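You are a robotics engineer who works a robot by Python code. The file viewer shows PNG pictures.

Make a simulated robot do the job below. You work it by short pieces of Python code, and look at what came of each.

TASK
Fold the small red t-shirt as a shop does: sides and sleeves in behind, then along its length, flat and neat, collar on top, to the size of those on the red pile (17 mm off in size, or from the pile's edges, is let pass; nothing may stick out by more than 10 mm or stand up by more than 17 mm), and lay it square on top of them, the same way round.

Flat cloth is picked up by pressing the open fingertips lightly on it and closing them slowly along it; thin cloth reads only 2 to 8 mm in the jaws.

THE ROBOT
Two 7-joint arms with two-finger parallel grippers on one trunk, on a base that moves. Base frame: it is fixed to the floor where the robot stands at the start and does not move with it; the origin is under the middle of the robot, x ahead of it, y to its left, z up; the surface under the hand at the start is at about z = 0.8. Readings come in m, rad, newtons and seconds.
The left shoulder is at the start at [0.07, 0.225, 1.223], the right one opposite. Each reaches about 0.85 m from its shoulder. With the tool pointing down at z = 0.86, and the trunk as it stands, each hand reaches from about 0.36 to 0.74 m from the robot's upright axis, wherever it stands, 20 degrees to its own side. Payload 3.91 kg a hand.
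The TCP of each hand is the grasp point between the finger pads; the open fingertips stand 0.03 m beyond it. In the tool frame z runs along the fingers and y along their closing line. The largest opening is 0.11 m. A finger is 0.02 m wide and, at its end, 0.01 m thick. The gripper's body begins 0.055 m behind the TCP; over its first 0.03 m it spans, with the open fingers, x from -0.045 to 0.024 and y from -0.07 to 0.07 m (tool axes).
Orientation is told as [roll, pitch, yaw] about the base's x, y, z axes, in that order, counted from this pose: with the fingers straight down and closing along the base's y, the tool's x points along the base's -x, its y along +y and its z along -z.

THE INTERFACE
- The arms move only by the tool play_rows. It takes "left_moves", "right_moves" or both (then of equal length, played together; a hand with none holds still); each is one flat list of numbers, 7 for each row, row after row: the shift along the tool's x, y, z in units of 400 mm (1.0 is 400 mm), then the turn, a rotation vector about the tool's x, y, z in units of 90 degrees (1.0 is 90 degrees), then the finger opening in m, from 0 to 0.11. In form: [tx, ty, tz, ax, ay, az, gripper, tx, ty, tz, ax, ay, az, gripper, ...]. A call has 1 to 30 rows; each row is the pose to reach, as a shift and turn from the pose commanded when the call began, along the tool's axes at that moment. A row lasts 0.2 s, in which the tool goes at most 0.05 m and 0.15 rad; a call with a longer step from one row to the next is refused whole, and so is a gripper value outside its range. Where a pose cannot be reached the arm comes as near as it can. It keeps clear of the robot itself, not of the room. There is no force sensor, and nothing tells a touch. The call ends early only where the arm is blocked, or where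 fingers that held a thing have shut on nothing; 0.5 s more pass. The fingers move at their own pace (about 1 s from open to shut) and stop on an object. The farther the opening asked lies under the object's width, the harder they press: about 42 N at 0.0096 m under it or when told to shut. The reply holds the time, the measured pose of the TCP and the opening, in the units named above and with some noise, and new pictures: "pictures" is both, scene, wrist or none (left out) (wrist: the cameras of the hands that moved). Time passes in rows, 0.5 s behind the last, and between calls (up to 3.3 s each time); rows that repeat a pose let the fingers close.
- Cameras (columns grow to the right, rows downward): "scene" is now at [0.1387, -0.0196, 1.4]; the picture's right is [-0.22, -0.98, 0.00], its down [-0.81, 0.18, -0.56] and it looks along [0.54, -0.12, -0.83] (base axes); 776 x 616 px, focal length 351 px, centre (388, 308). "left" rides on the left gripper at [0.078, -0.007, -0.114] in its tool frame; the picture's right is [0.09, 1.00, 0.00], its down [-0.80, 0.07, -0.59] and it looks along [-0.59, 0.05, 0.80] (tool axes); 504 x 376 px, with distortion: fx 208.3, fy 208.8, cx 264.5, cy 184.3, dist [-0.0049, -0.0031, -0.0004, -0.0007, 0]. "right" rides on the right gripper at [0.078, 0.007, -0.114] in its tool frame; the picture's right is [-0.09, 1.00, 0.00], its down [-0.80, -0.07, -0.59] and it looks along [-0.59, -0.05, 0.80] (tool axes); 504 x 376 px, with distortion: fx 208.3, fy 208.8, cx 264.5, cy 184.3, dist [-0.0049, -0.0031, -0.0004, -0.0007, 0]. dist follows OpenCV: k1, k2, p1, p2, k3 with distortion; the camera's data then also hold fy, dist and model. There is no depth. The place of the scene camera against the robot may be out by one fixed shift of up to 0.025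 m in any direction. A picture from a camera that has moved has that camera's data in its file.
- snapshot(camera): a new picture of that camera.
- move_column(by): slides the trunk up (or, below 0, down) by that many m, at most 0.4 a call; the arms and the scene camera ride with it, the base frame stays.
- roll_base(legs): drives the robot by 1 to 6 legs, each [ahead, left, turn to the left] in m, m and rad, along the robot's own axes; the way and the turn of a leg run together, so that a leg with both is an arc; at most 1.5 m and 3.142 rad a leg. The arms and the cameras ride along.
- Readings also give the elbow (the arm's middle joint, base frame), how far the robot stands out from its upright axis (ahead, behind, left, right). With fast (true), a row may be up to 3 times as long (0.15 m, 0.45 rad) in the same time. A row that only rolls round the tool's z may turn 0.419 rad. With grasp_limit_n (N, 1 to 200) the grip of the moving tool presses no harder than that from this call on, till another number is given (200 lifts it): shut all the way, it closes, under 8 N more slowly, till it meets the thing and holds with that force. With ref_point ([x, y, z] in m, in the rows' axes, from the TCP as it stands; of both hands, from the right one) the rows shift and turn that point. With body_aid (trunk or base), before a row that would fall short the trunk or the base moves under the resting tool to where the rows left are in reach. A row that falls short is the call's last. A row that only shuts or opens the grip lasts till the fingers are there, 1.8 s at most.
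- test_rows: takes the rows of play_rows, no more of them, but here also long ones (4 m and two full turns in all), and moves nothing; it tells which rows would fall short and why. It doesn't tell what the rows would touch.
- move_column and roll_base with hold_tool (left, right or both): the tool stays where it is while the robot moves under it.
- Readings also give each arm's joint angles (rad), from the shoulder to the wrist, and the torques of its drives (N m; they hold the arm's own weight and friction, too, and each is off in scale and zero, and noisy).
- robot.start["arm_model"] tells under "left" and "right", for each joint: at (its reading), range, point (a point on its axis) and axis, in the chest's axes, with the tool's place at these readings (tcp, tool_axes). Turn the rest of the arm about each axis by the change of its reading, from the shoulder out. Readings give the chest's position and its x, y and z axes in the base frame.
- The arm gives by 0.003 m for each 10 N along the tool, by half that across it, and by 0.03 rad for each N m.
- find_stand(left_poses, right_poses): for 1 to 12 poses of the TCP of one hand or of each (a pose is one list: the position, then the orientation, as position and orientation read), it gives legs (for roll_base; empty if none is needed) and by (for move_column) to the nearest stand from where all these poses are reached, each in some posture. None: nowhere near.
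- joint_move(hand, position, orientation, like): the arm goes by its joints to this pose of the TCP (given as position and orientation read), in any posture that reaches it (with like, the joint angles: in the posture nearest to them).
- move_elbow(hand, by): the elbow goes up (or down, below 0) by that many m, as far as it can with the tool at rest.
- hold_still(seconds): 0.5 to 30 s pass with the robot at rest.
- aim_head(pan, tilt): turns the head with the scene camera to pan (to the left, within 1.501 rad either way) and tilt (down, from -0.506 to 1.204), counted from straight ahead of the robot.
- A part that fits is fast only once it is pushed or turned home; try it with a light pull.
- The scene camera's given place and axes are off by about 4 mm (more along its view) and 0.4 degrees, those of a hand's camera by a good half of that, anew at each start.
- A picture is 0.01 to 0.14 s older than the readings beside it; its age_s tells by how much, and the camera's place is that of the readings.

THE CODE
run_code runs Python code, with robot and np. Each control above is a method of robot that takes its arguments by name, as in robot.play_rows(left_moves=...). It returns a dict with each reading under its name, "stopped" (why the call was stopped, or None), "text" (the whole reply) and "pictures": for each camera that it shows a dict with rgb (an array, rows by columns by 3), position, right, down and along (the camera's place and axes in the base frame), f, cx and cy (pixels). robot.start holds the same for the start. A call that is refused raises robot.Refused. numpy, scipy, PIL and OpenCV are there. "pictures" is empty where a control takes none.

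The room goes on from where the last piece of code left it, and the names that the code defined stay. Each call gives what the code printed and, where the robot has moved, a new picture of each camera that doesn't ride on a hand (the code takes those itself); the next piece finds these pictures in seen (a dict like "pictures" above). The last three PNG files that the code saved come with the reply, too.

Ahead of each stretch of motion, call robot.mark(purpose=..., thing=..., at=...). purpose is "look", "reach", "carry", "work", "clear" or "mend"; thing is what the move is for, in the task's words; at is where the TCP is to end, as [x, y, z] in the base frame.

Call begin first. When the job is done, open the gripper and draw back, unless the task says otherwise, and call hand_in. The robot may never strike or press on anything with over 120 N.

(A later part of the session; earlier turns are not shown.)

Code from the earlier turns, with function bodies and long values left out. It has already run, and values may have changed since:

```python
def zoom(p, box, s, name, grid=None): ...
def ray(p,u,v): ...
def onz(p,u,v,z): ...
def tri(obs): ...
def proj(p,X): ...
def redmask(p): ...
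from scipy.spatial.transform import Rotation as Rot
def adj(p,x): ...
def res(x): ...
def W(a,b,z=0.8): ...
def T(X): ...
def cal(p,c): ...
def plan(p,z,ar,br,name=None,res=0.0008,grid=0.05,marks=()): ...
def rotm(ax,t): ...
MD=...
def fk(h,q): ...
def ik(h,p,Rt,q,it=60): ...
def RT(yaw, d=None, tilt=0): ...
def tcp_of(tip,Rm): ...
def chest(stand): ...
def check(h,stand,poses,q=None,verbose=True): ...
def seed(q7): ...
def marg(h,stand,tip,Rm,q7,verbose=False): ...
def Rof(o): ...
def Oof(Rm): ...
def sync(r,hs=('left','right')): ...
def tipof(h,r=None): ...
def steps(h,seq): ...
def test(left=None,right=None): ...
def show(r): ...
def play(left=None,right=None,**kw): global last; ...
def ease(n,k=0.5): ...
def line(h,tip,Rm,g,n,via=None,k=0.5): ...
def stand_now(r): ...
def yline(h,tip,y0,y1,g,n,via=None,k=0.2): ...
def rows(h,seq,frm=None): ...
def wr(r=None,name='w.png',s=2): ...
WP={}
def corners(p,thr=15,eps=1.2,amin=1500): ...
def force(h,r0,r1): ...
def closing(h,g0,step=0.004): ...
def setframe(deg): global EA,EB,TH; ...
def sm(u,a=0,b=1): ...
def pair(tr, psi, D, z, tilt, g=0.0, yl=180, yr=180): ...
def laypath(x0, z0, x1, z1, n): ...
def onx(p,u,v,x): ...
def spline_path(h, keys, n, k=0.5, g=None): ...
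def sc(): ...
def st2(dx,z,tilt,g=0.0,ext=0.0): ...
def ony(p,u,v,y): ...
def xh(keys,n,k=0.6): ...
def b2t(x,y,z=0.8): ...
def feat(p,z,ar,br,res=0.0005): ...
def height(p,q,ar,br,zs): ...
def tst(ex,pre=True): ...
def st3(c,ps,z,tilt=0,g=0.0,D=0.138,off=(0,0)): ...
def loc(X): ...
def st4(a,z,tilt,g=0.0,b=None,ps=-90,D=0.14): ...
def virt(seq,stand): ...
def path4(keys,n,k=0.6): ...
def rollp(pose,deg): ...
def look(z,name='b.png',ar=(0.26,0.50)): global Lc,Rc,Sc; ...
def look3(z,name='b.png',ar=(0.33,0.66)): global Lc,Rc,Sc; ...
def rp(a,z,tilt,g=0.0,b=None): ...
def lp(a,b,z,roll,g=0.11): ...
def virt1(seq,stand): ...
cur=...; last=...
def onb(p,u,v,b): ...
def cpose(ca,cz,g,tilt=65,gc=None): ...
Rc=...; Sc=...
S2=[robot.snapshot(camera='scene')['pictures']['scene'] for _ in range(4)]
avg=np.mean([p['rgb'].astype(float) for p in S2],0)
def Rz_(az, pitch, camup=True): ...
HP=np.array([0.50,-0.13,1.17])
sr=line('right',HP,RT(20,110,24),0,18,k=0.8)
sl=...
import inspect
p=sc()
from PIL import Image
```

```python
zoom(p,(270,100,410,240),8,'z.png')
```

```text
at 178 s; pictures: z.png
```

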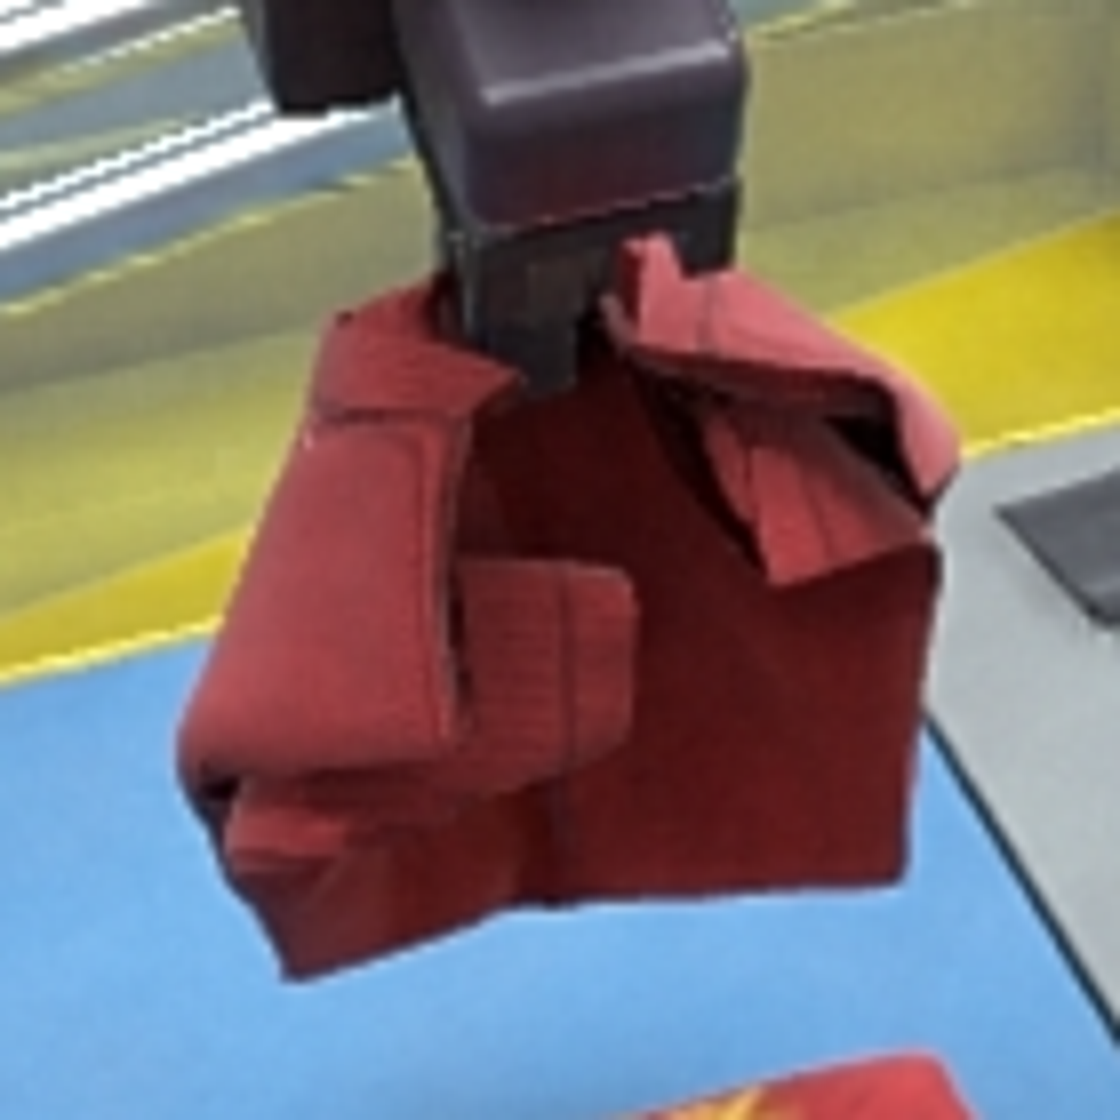

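```python
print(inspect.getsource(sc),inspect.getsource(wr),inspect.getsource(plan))
print('leg foot',T(onz(p,198,523,0.0)),T(onz(p,167,515,0.15)))
print({k:v for k,v in robot.start.items() if k not in('pictures','text','arm_model')})
print(MD['left']['rg'],MD['right']['rg'])
S=(0.15,0.13,0.0,1.223)
qr=np.array(last['right_joint angles']);ql=np.array(last['left_joint angles']);print(qr,ql)
for rt in [(0.70,0.0,1.15),(0.72,-0.02,1.12),(0.68,-0.03,1.18)]:
  for yaw,tl in[(25,20),(35,20),(25,10)]:
    check('right',S,[(str((rt,yaw,tl)),np.array(rt),RT(yaw,yaw+90,tl))],qr.copy())
for lt in [(0.675,0.07,1.135),(0.695,0.05,1.105),(0.655,0.04,1.165)]:
  for az,pt in[(-25,15),(-25,30),(-15,20),(-40,20)]:
    for cu in(True,False):
      check('left',S,[(str((lt,az,pt,cu)),np.array(lt),Rz_(az,pt,cu))],ql.copy())
```

```text
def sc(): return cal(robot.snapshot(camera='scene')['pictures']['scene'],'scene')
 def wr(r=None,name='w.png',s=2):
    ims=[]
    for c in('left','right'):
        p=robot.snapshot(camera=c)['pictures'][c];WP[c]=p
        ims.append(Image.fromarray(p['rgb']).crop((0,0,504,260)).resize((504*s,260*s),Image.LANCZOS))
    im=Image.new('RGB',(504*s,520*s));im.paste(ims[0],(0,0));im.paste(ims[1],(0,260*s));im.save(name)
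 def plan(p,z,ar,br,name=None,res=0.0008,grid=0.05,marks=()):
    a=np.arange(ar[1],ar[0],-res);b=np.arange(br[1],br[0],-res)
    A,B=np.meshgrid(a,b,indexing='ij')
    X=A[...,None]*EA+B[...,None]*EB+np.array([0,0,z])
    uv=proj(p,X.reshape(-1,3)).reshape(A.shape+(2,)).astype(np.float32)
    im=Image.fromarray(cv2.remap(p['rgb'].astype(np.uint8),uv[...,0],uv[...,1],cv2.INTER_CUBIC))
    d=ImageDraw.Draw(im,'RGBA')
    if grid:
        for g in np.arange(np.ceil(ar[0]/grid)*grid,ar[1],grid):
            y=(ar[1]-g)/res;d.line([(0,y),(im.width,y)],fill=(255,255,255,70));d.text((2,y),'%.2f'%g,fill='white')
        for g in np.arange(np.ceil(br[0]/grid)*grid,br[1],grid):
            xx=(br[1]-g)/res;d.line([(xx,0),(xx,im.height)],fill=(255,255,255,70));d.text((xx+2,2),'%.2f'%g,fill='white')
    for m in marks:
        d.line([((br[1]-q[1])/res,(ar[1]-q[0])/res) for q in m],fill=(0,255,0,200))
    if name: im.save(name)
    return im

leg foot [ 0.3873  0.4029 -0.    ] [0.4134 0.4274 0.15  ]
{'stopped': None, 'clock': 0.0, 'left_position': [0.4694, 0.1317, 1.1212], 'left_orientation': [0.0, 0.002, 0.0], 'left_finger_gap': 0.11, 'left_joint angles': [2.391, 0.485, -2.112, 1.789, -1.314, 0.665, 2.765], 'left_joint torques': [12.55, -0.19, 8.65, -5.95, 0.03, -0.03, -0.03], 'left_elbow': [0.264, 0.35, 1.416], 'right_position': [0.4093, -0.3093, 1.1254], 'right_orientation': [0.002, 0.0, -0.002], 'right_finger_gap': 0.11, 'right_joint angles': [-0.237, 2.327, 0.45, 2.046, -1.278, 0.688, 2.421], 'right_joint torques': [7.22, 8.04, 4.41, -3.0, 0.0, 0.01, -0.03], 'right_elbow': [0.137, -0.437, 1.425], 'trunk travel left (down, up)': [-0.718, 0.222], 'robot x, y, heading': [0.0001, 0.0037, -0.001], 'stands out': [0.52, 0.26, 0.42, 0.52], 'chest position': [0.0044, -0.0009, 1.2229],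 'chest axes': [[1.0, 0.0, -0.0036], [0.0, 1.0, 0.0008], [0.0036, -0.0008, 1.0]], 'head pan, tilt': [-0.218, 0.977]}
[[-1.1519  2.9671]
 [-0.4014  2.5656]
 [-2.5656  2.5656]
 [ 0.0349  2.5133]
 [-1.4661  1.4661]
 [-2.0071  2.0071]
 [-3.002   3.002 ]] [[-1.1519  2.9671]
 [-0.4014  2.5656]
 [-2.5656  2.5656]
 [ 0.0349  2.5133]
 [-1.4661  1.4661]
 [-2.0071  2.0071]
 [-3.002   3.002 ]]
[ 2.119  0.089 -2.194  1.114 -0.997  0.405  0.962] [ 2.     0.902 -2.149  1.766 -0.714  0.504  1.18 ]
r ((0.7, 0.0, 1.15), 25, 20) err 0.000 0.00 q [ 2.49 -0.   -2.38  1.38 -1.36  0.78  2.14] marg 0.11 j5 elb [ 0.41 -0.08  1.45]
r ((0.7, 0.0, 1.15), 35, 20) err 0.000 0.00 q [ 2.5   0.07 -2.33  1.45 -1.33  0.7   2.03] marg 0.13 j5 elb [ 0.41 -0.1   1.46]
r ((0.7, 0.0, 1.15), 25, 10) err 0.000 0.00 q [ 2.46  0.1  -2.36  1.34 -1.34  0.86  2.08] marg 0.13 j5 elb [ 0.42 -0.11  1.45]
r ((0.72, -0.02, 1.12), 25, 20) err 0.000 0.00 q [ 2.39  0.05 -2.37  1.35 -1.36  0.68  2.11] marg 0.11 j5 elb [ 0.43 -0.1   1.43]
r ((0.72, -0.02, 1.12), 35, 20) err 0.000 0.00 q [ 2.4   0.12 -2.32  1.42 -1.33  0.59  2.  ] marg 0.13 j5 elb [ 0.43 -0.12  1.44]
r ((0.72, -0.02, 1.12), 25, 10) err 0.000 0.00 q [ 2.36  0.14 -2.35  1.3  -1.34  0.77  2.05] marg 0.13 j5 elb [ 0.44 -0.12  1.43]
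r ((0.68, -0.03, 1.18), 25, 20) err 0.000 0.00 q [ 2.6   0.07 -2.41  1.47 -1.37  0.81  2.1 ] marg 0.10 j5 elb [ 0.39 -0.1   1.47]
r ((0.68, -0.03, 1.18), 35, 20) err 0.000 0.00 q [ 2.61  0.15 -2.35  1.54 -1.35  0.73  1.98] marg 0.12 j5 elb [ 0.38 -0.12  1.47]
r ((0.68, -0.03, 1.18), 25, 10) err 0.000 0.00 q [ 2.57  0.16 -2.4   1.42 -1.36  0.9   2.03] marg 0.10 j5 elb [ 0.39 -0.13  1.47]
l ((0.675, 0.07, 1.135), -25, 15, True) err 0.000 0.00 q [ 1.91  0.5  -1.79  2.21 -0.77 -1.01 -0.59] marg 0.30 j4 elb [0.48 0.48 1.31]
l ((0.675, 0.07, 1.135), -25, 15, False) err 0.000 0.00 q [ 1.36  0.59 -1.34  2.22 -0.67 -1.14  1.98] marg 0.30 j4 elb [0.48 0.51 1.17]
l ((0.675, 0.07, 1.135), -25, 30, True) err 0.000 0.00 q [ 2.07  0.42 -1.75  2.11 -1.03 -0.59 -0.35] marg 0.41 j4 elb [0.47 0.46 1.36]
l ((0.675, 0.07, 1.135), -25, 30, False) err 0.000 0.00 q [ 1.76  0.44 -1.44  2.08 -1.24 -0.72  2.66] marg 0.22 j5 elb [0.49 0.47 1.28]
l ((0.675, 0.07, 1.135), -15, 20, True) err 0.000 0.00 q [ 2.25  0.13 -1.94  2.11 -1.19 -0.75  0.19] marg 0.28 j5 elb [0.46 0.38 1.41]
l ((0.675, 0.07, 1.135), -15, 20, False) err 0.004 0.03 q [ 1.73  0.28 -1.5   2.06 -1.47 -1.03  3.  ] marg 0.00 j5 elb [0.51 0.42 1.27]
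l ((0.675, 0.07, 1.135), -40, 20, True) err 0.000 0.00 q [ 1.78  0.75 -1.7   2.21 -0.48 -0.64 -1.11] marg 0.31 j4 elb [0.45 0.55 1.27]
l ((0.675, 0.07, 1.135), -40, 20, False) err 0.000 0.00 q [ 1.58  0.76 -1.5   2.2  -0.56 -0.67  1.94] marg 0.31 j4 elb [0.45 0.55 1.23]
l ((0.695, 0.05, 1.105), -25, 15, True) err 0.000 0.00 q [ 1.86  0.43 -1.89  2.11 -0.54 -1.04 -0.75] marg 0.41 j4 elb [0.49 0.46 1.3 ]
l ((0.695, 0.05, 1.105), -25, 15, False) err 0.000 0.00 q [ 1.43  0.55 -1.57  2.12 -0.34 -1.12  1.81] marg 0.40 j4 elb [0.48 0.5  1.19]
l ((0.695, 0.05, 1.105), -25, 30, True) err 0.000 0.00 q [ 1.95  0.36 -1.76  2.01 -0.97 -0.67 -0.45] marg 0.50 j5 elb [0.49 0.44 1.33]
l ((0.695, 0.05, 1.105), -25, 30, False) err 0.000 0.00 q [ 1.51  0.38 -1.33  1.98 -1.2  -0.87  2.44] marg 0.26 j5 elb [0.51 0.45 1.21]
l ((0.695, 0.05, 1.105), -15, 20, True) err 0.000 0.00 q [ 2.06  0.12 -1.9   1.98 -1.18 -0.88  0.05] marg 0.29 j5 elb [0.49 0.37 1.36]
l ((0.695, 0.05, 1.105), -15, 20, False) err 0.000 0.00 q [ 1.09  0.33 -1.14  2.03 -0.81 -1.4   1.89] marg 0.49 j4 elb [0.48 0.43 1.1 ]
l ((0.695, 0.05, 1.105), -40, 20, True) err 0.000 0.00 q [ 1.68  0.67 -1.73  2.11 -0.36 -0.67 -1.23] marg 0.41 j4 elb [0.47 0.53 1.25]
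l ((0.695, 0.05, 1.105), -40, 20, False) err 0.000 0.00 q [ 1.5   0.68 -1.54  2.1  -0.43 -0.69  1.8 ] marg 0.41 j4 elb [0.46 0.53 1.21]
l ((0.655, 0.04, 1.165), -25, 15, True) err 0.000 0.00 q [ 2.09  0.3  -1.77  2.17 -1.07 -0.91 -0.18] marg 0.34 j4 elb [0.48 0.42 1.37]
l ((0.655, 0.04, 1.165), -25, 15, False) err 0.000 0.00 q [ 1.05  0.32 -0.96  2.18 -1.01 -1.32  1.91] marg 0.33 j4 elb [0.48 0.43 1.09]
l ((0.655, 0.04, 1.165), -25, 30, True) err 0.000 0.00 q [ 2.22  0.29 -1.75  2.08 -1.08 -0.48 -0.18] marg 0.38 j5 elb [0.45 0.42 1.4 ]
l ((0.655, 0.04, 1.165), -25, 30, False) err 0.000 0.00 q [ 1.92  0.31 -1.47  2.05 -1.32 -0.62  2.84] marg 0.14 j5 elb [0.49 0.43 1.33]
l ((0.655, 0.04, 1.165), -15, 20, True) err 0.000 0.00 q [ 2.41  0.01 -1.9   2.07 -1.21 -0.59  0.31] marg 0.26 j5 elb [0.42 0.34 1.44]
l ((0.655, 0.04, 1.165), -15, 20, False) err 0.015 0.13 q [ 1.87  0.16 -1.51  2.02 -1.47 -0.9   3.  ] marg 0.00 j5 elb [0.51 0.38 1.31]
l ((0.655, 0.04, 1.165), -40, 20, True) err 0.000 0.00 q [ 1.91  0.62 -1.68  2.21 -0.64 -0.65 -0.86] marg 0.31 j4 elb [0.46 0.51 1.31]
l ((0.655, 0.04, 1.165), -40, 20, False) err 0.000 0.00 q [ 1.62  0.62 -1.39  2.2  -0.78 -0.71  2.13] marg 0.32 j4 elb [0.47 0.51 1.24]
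at 178 s; pictures: none, as the robot has not moved
```

```python
def go(S):
    global cur,last
    th=np.radians(S[2]-cur[2]);c=np.radians(cur[2])
    D=np.array([S[0]-cur[0],S[1]-cur[1]]);R2=lambda t:np.array([[np.cos(t),-np.sin(t)],[np.sin(t),np.cos(t)]])
    v=R2(-th/2)@R2(-c)@D/np.sinc(th/2/np.pi)
    r=robot.roll_base(legs=[[float(v[0]),float(v[1]),float(th)]]);last=r;sync(r);cur=stand_now(r);show(r);print(cur);return r
def col(by):
    global cur,last
    r=robot.move_column(by=float(by));last=r;sync(r);cur=stand_now(r);show(r);print(cur);return r
robot.mark(purpose='mend',thing='small red t-shirt',at=[float(v) for v in W(0.71,-0.01,1.31)])
go((0.15,0.13,0.0));col(0.15)
Rs=line('right',(0.71,-0.01,1.28),RT(30,120,20),0.0,12)
Ls=line('left',(0.60,0.11,1.295),Rz_(-25,20),0.07,12,via=(0.60,0.24,1.25))
test(left=Ls,right=Rs)
```

```text
t 181.3 stopped None chest [0.1921, 0.0712, 1.2237]
left tip [0.6805 0.2678 0.9799] cmd [0.6805 0.2678 0.9799] rot err [0. 0. 0.] gap 0.1097 
   q [2.0, 0.902, -2.149, 1.766, -0.714, 0.504, 1.18] tau [13.78, -2.33, 12.02, -1.27, 0.68, 0.05, 0.05]
right tip [0.8416 0.0974 1.0753] cmd [0.8416 0.0974 1.0753] rot err [0. 0. 0.] gap 0.0075 
   q [2.121, 0.089, -2.194, 1.112, -0.998, 0.405, 0.962] tau [15.22, 2.95, 4.16, -3.4, 0.5, -0.46, -0.03]
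(np.float64(0.15099996200894308), np.float64(0.1339658978144296), np.float64(0.2745898318819414), np.float64(1.2237))
t 183.8 stopped None chest [0.1928, 0.0706, 1.3739]
left tip [0.6811 0.2675 1.1291] cmd [0.6811 0.2675 1.1291] rot err [0. 0. 0.] gap 0.1097 
   q [1.997, 0.904, -2.147, 1.766, -0.714, 0.503, 1.178] tau [13.74, -1.95, 12.2, -1.01, 0.69, 0.24, 0.06]
right tip [0.8423 0.0972 1.2242] cmd [0.8423 0.0972 1.2242] rot err [0. 0. 0.] gap 0.0075 
   q [2.119, 0.089, -2.196, 1.115, -0.995, 0.405, 0.965] tau [15.22, 3.01, 4.09, -3.33, 0.39, -0.41, -0.02]
(np.float64(0.15186575697017263), np.float64(0.13364903966776218), np.float64(0.2745898318819414), np.float64(1.3739))
{'left': (12, (np.float64(0.0274), 0.273)), 'right': (12, (np.float64(0.0178), 0.129))}
every row is in reach
at 184 s; pictures: scene
```

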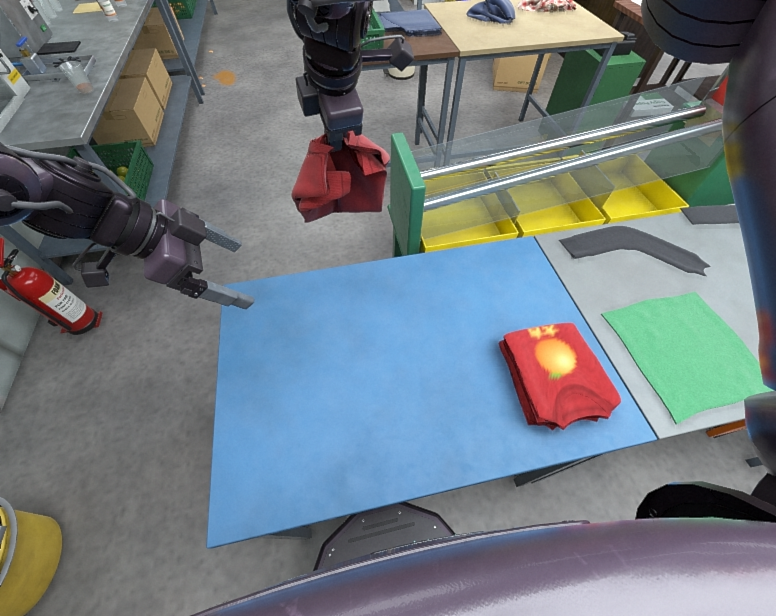

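```python
Rs=line('right',(0.71,-0.01,1.28),RT(30,120,20),0.0,21,k=0.6)
Ls=line('left',(0.60,0.115,1.295),Rz_(-25,20),0.07,21,via=(0.60,0.24,1.24),k=0.3)
r=test(left=Ls,right=Rs)
if 'every row' in r['text'] and steps('left',Ls)[1]<0.15:
    play(left=Ls,right=Rs)
    p=sc();wr()
    u=proj(p,W(0.70,0.02,1.22))[0].astype(int);print(u)
    zoom(p,(u[0]-110,max(0,u[1]-90),u[0]+90,max(0,u[1]-90)+180),6,'z.png')
    Image.fromarray(WP['left']['rgb']).resize((1260,940),Image.LANCZOS).save('l.png')
```

```text
{'left': (21, (np.float64(0.0141), 0.143)), 'right': (21, (np.float64(0.0107), 0.078))}
every row is in reach
t 191.0 stopped None chest [0.1902, 0.07, 1.3737]
left tip [0.5989 0.1156 1.2958] cmd [0.6   0.115 1.295] rot err [0.002 0.001 0.001] gap 0.0695 
   q [2.59, 0.3, -2.054, 2.501, -0.92, -0.721, 0.187] tau [7.96, 2.83, 5.6, -5.04, -0.24, -1.19, 0.04]
right tip [ 0.709 -0.011  1.281] cmd [ 0.71 -0.01  1.28] rot err [-0.002 -0.     0.002] gap 0.0071 
   q [2.478, 0.08, -2.37, 1.461, -1.309, 0.684, 2.112] tau [12.15, 3.57, 2.4, -4.19, -0.41, -0.32, -0.02]
[397 195]
at 191 s; pictures: scene, w.png, z.png, l.png
```

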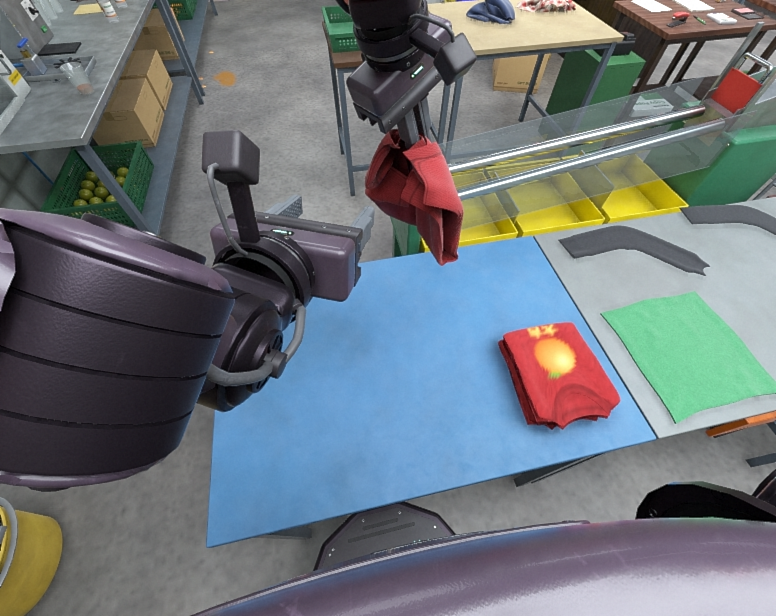

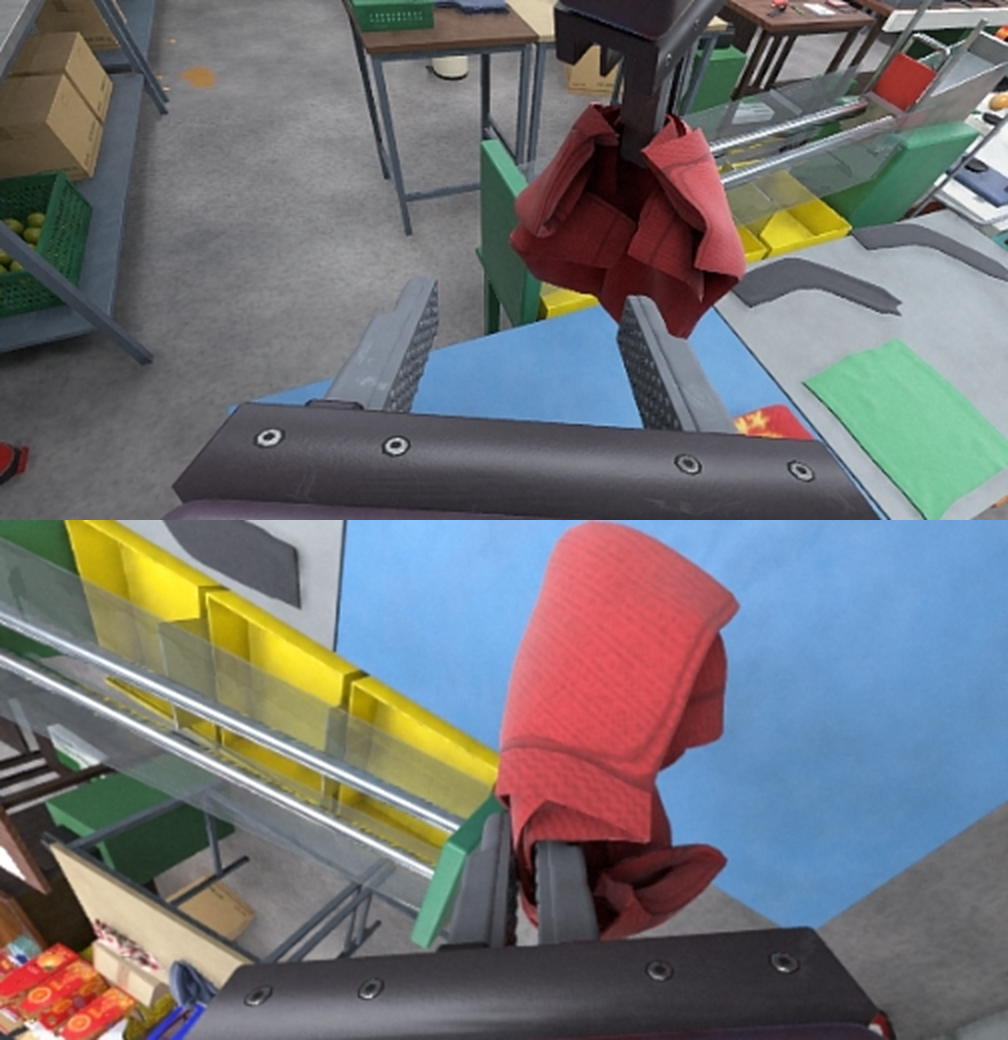

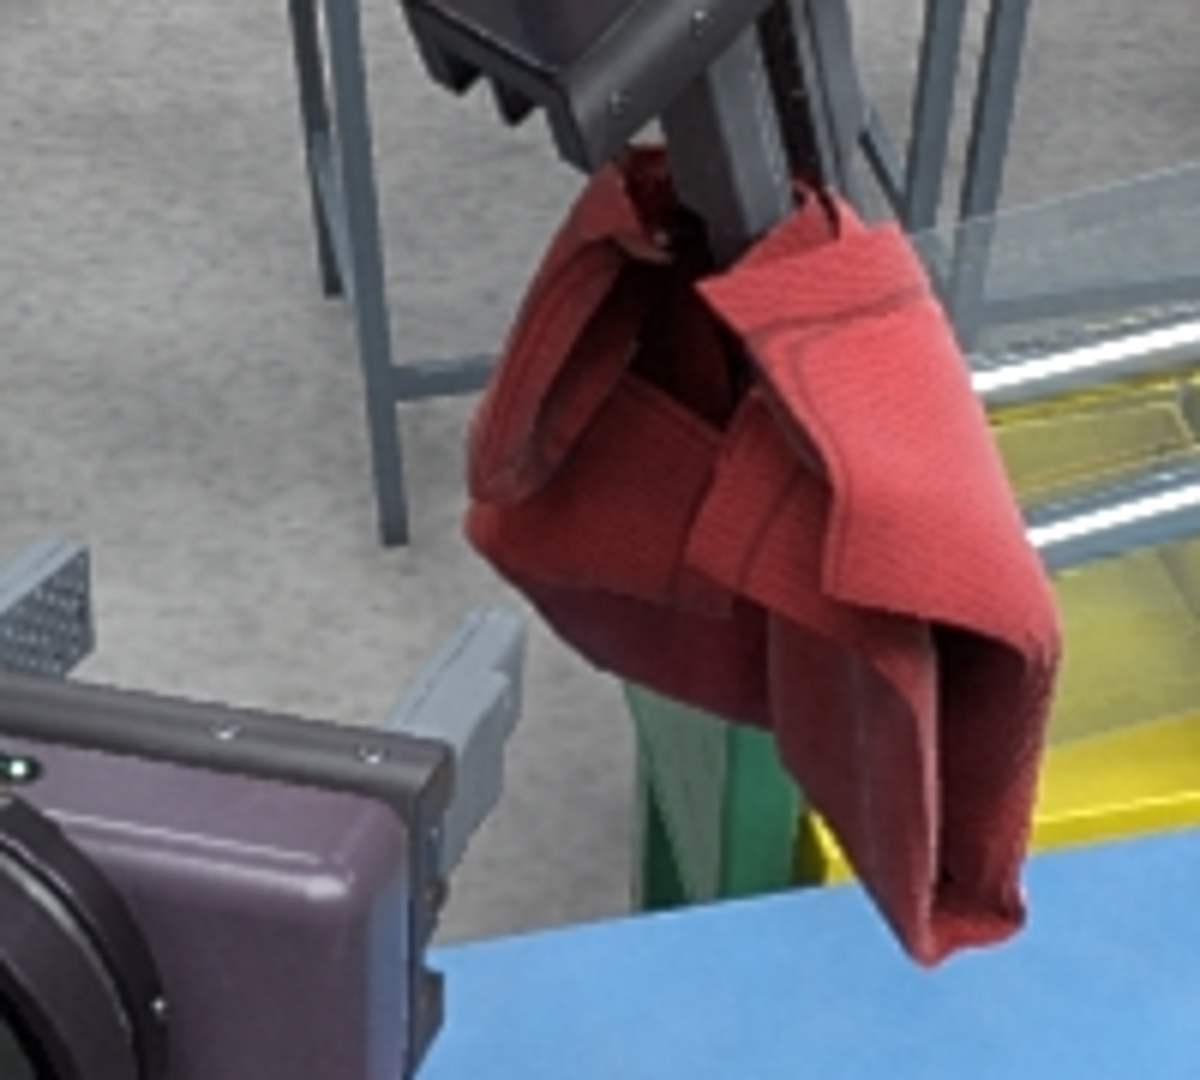

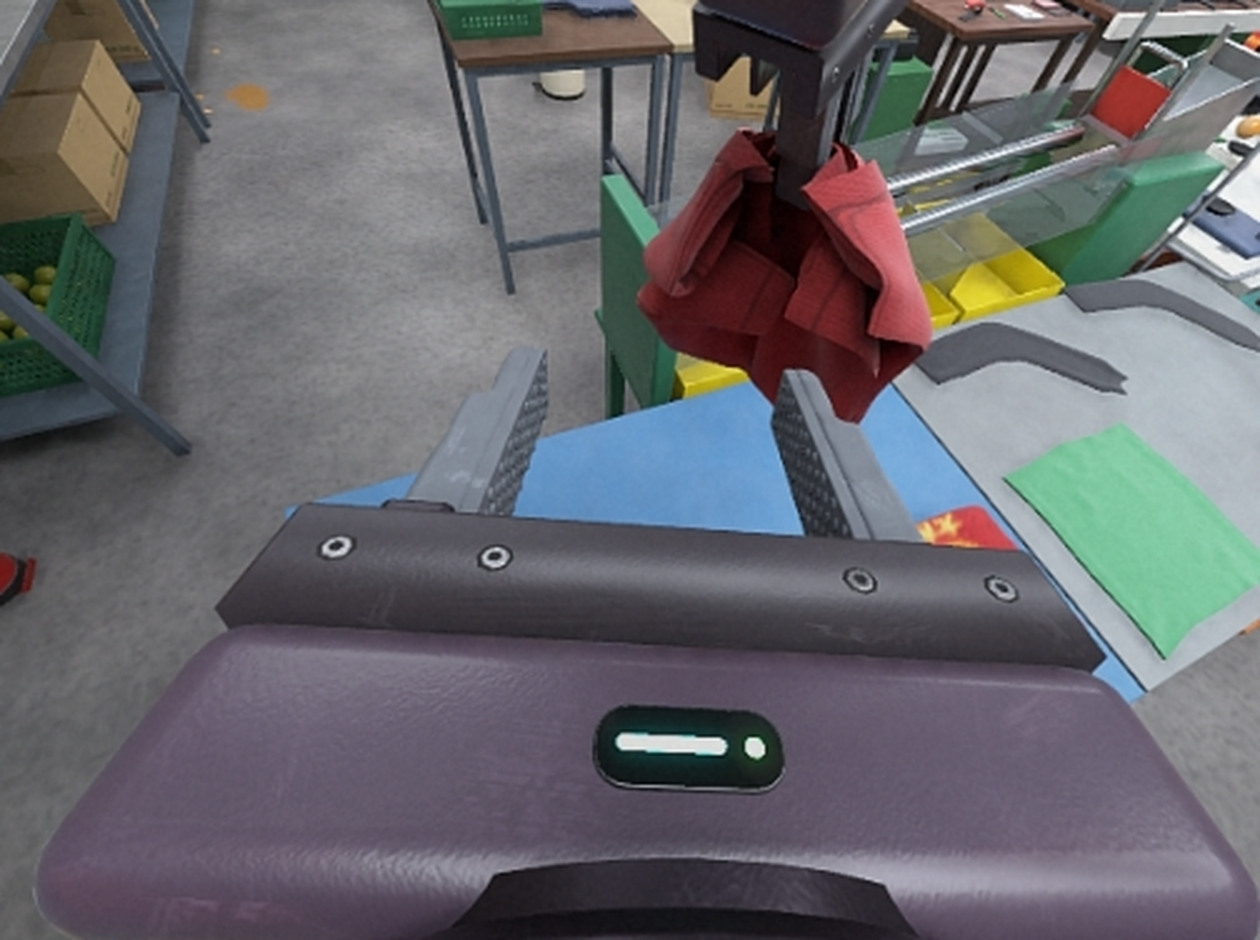

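```python
Lc=cal(WP['left'],'left');Rc=cal(WP['right'],'right');Sc=p
def avg(cam,n=6):
    ps=[robot.snapshot(camera=cam)['pictures'][cam] for i in range(n)]
    q=cal(ps[-1],cam);q=dict(q);q['rgb']=np.mean([k['rgb'].astype(float) for k in ps],0).round().astype(np.uint8);return q
Lc=avg('left');Rc=avg('right');Sc=avg('scene')
def gam(q,g=0.7):
    q=dict(q);q['rgb']=(255*(q['rgb']/255.)**g).astype(np.uint8);return q
zoom(gam(Lc),(250,45,380,175),9,'l.png',grid=10)
zoom(gam(Sc),(360,125,470,235),10,'z.png',grid=10)
zoom(gam(Rc),(230,0,390,220),5,'r.png',grid=10)
```

```text
at 192 s; pictures: l.png, z.png, r.png
```

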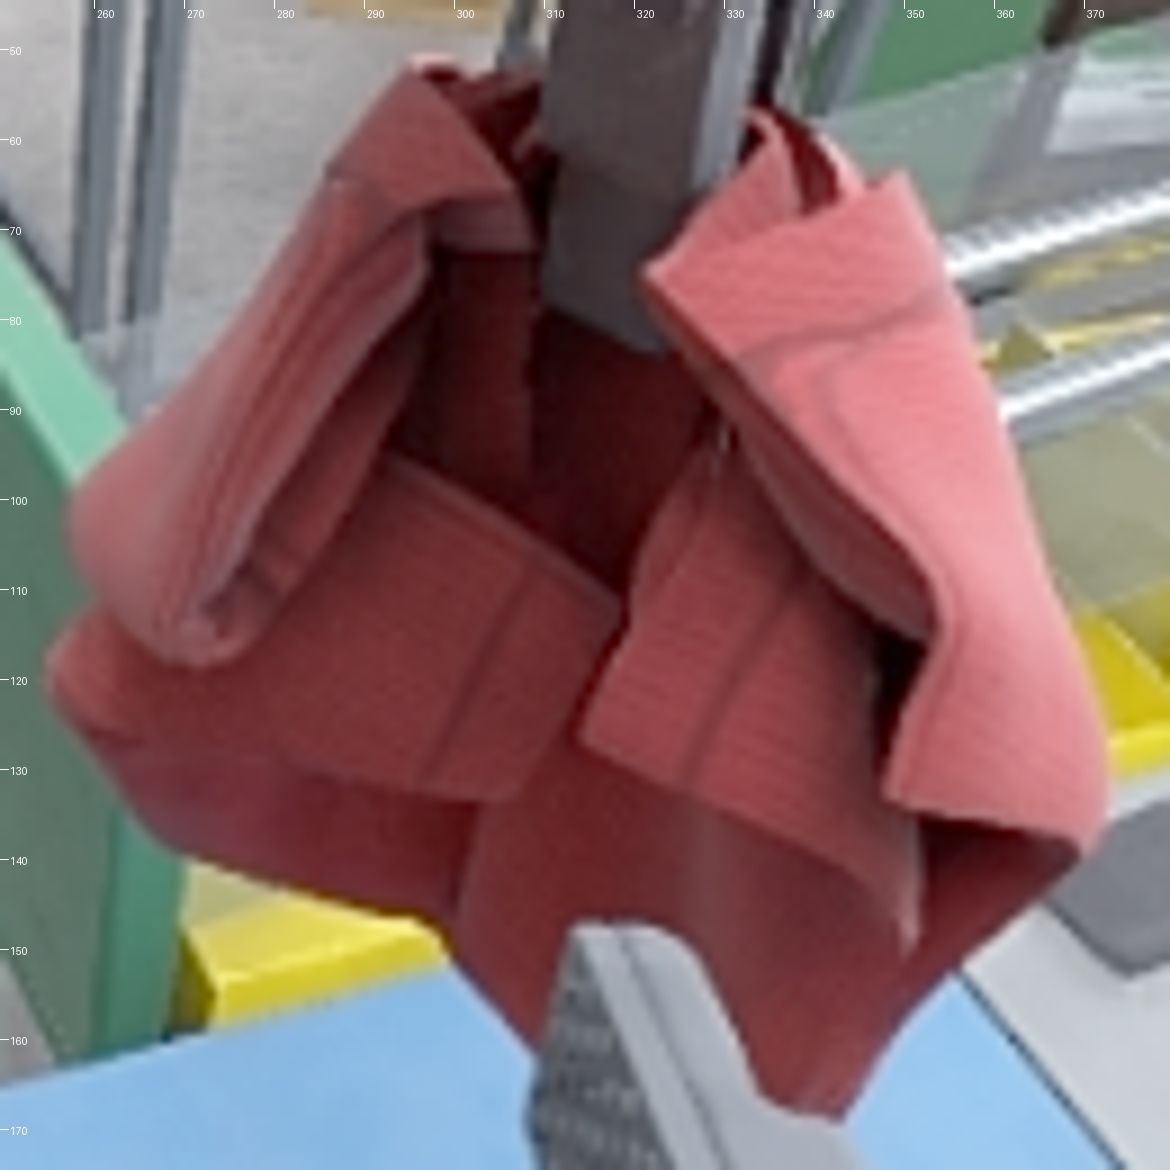

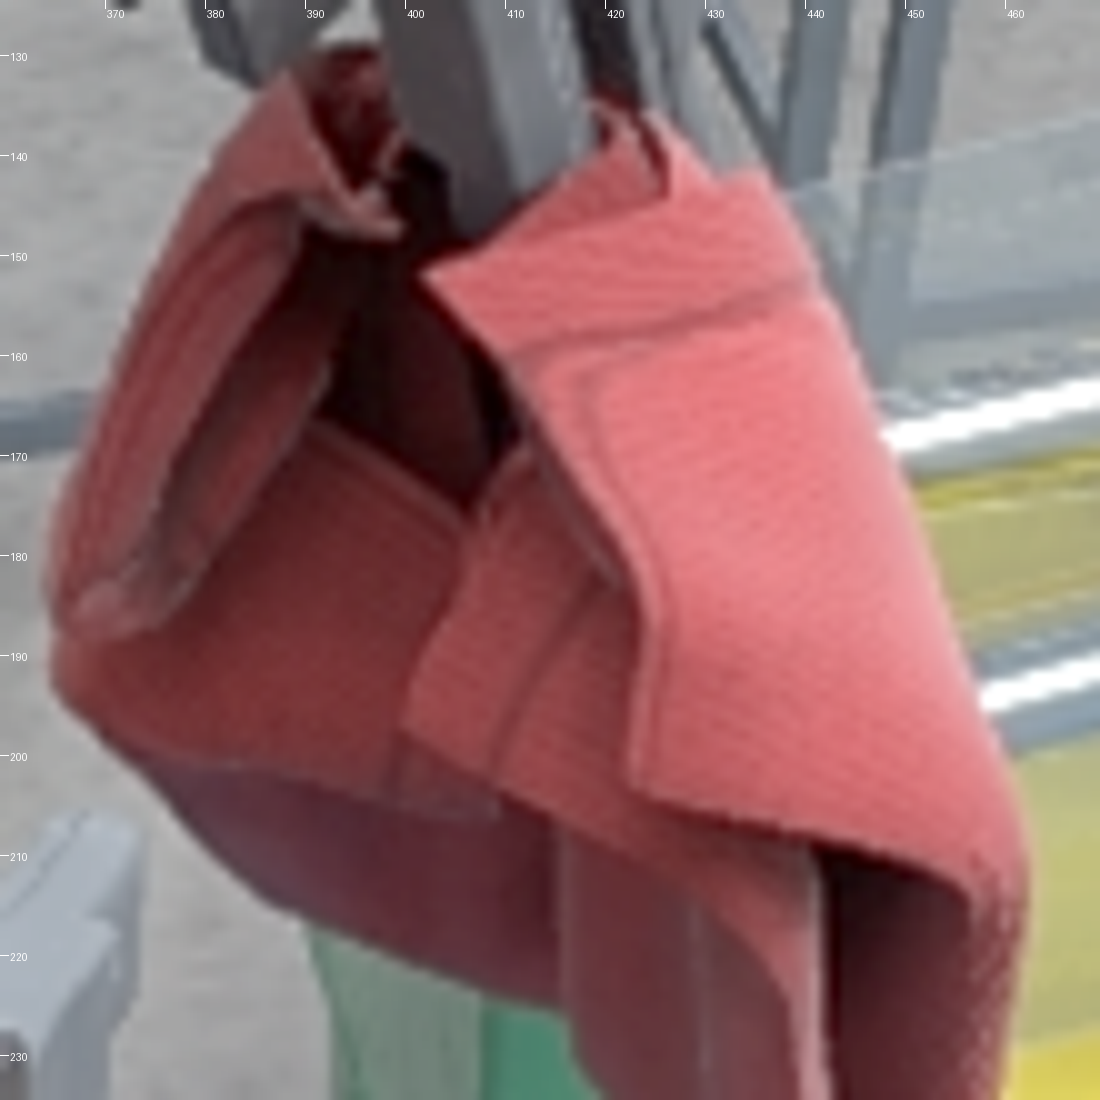

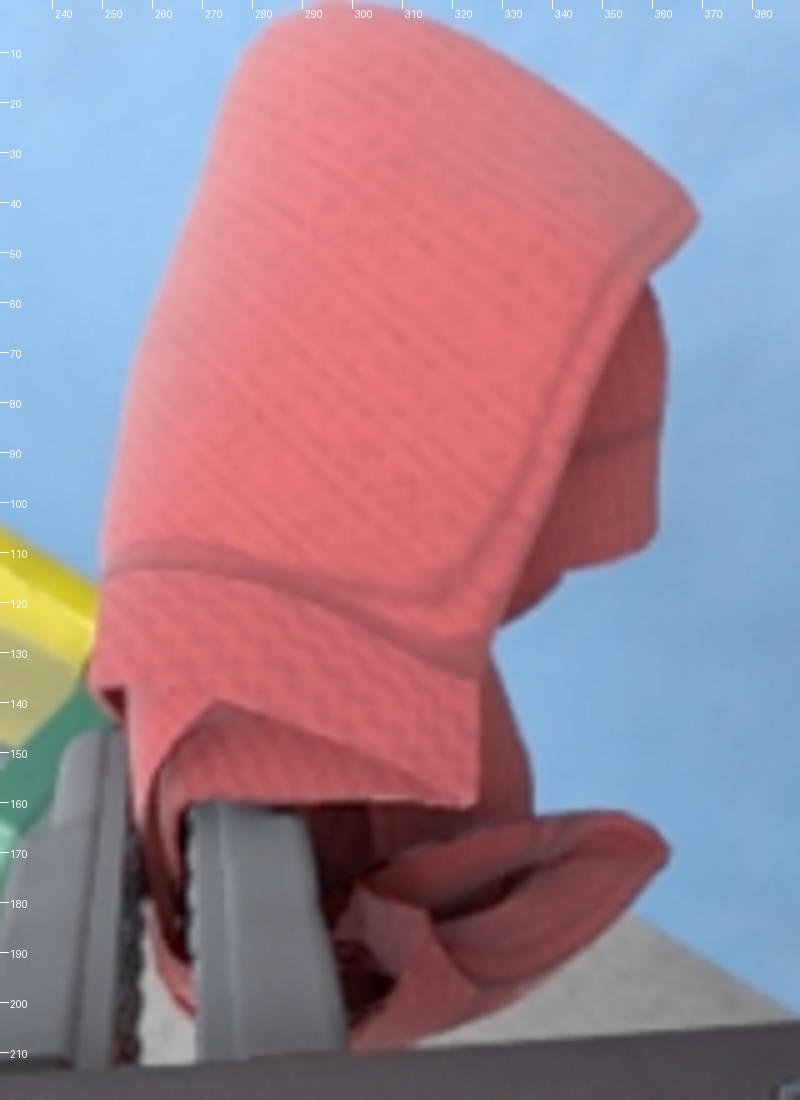

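```python
pts={'hemR low':[(Lc,314,126),(Sc,399.5,197),(Rc,360,108)],
'hemR band low':[(Lc,325.5,132),(Sc,408.5,202.5),(Rc,361,85)],
'hemR up':[(Lc,328,95),(Sc,411,169)],
'hemR band up':[(Lc,338,109),(Sc,419,184),(Rc,343,91)],
'shR corner':[(Lc,348,133),(Sc,422.5,203),(Rc,369,42.5)],
'shL tip':[(Lc,271,117),(Sc,369,188),(Rc,363,169)],
'shL bulge':[(Lc,257.5,103),(Sc,364,182)],
'hemL low':[(Lc,306,133),(Sc,409,206)],
'hemL band low':[(Lc,296,132),(Sc,398.5,204)],
'hemL up':[(Lc,293,95),(Sc,391,166)],
'collarR':[(Lc,321,74.5),(Sc,401.5,152),(Rc,324,160)],
'collarL':[(Lc,308,71.5),(Sc,399.5,147.5),(Rc,301,176)],
'shL neck':[(Lc,297,68),(Sc,389,145),(Rc,324,197)]}
PT={}
for k,o in pts.items():
    x,e=tri(o);PT[k]=T(x);print(k,T(x).round(4),e)
print(T(np.array(Lc['position'])),T(np.array(Sc['position'])),T(np.array(Rc['position'])))
```

```text
hemR low [0.6496 0.0295 1.2581] [0.0013, 0.0013, 0.0006]
hemR band low [0.6379 0.0207 1.2571] [0.0016, 0.0013, 0.0006]
hemR up [0.6604 0.0144 1.2884] [0.0013, 0.0013]
hemR band up [0.6417 0.0101 1.2814] [0.0007, 0.0013, 0.0008]
shR corner [0.618  0.0091 1.2701] [0.0013, 0.0014, 0.0006]
shL tip [0.6895 0.0644 1.2482] [0.0012, 0.0012, 0.0013]
shL bulge [0.7329 0.0636 1.2315] [0.0039, 0.0039]
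hemL low [0.681  0.0083 1.2135] [0.0014, 0.0014]
hemL band low [0.6855 0.0229 1.2157] [0.0015, 0.0015]
hemL up [0.7032 0.03   1.2648] [0.0025, 0.0025]
collarR [0.6719 0.0231 1.3053] [0.0009, 0.0015, 0.0008]
collarL [0.6979 0.0199 1.2943] [0.001, 0.0016, 0.0007]
shL neck [0.6949 0.037  1.3026] [0.0018, 0.0025, 0.0019]
[0.5034 0.1685 1.4167] [0.2948 0.1218 1.5524] [ 0.6129 -0.0015  1.4139]
at 192 s; pictures: none, as the robot has not moved
```

```python
Rg=Rz_(-14,12)@Rot.from_euler('z',18,degrees=True).as_matrix()
zt=T(Rg[:,2]);yt=T(Rg[:,1]);print(zt,yt,T(Rg[:,0]))
edge=np.array([0.691,0.062,1.260])
robot.mark(purpose='mend',thing='small red t-shirt',at=[float(v) for v in tcp_of(W(*(edge+0.022*zt)),Rg)])
Ls=line('left',edge-0.018*zt,Rg,0.046,7,k=0.5)
r=test(left=Ls+[(edge+0.022*zt,Rg,0.046)])
if 'every row' in r['text']:
    play(left=Ls)
    Lc=avg('left',3);Rc=avg('right',3);Sc=avg('scene',3)
    zoom(gam(Lc),(170,30,390,230),5,'l.png',grid=10)
    zoom(gam(Sc),(300,100,470,250),7,'z.png',grid=10)
    zoom(gam(Rc),(230,60,490,230),5,'r.png',grid=10)
```

```text
[ 0.9491 -0.2366 -0.2079] [-0.2924 -0.9073 -0.3023] [ 0.1171 -0.3477  0.9303]
{'left': (8, (np.float64(0.04), 0.064))}
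every row is in reach
t 194.7 stopped None chest [0.1904, 0.0689, 1.3736]
left tip [0.6729 0.0661 1.2648] cmd [0.6739 0.0663 1.2637] rot err [ 0.001 -0.003 -0.004] gap 0.0456 
   q [2.417, -0.202, -2.145, 2.105, -1.21, -0.834, 0.307] tau [10.55, 7.95, 4.18, -4.74, -0.6, -1.03, -0.02]
right tip [ 0.7094 -0.012   1.2809] cmd [ 0.71 -0.01  1.28] rot err [-0.002 -0.     0.002] gap 0.0071 
   q [2.478, 0.08, -2.37, 1.461, -1.309, 0.684, 2.112] tau [11.69, 2.79, 2.37, -4.13, -0.38, -0.33, 0.0]
at 196 s; pictures: scene, l.png, z.png, r.png
```

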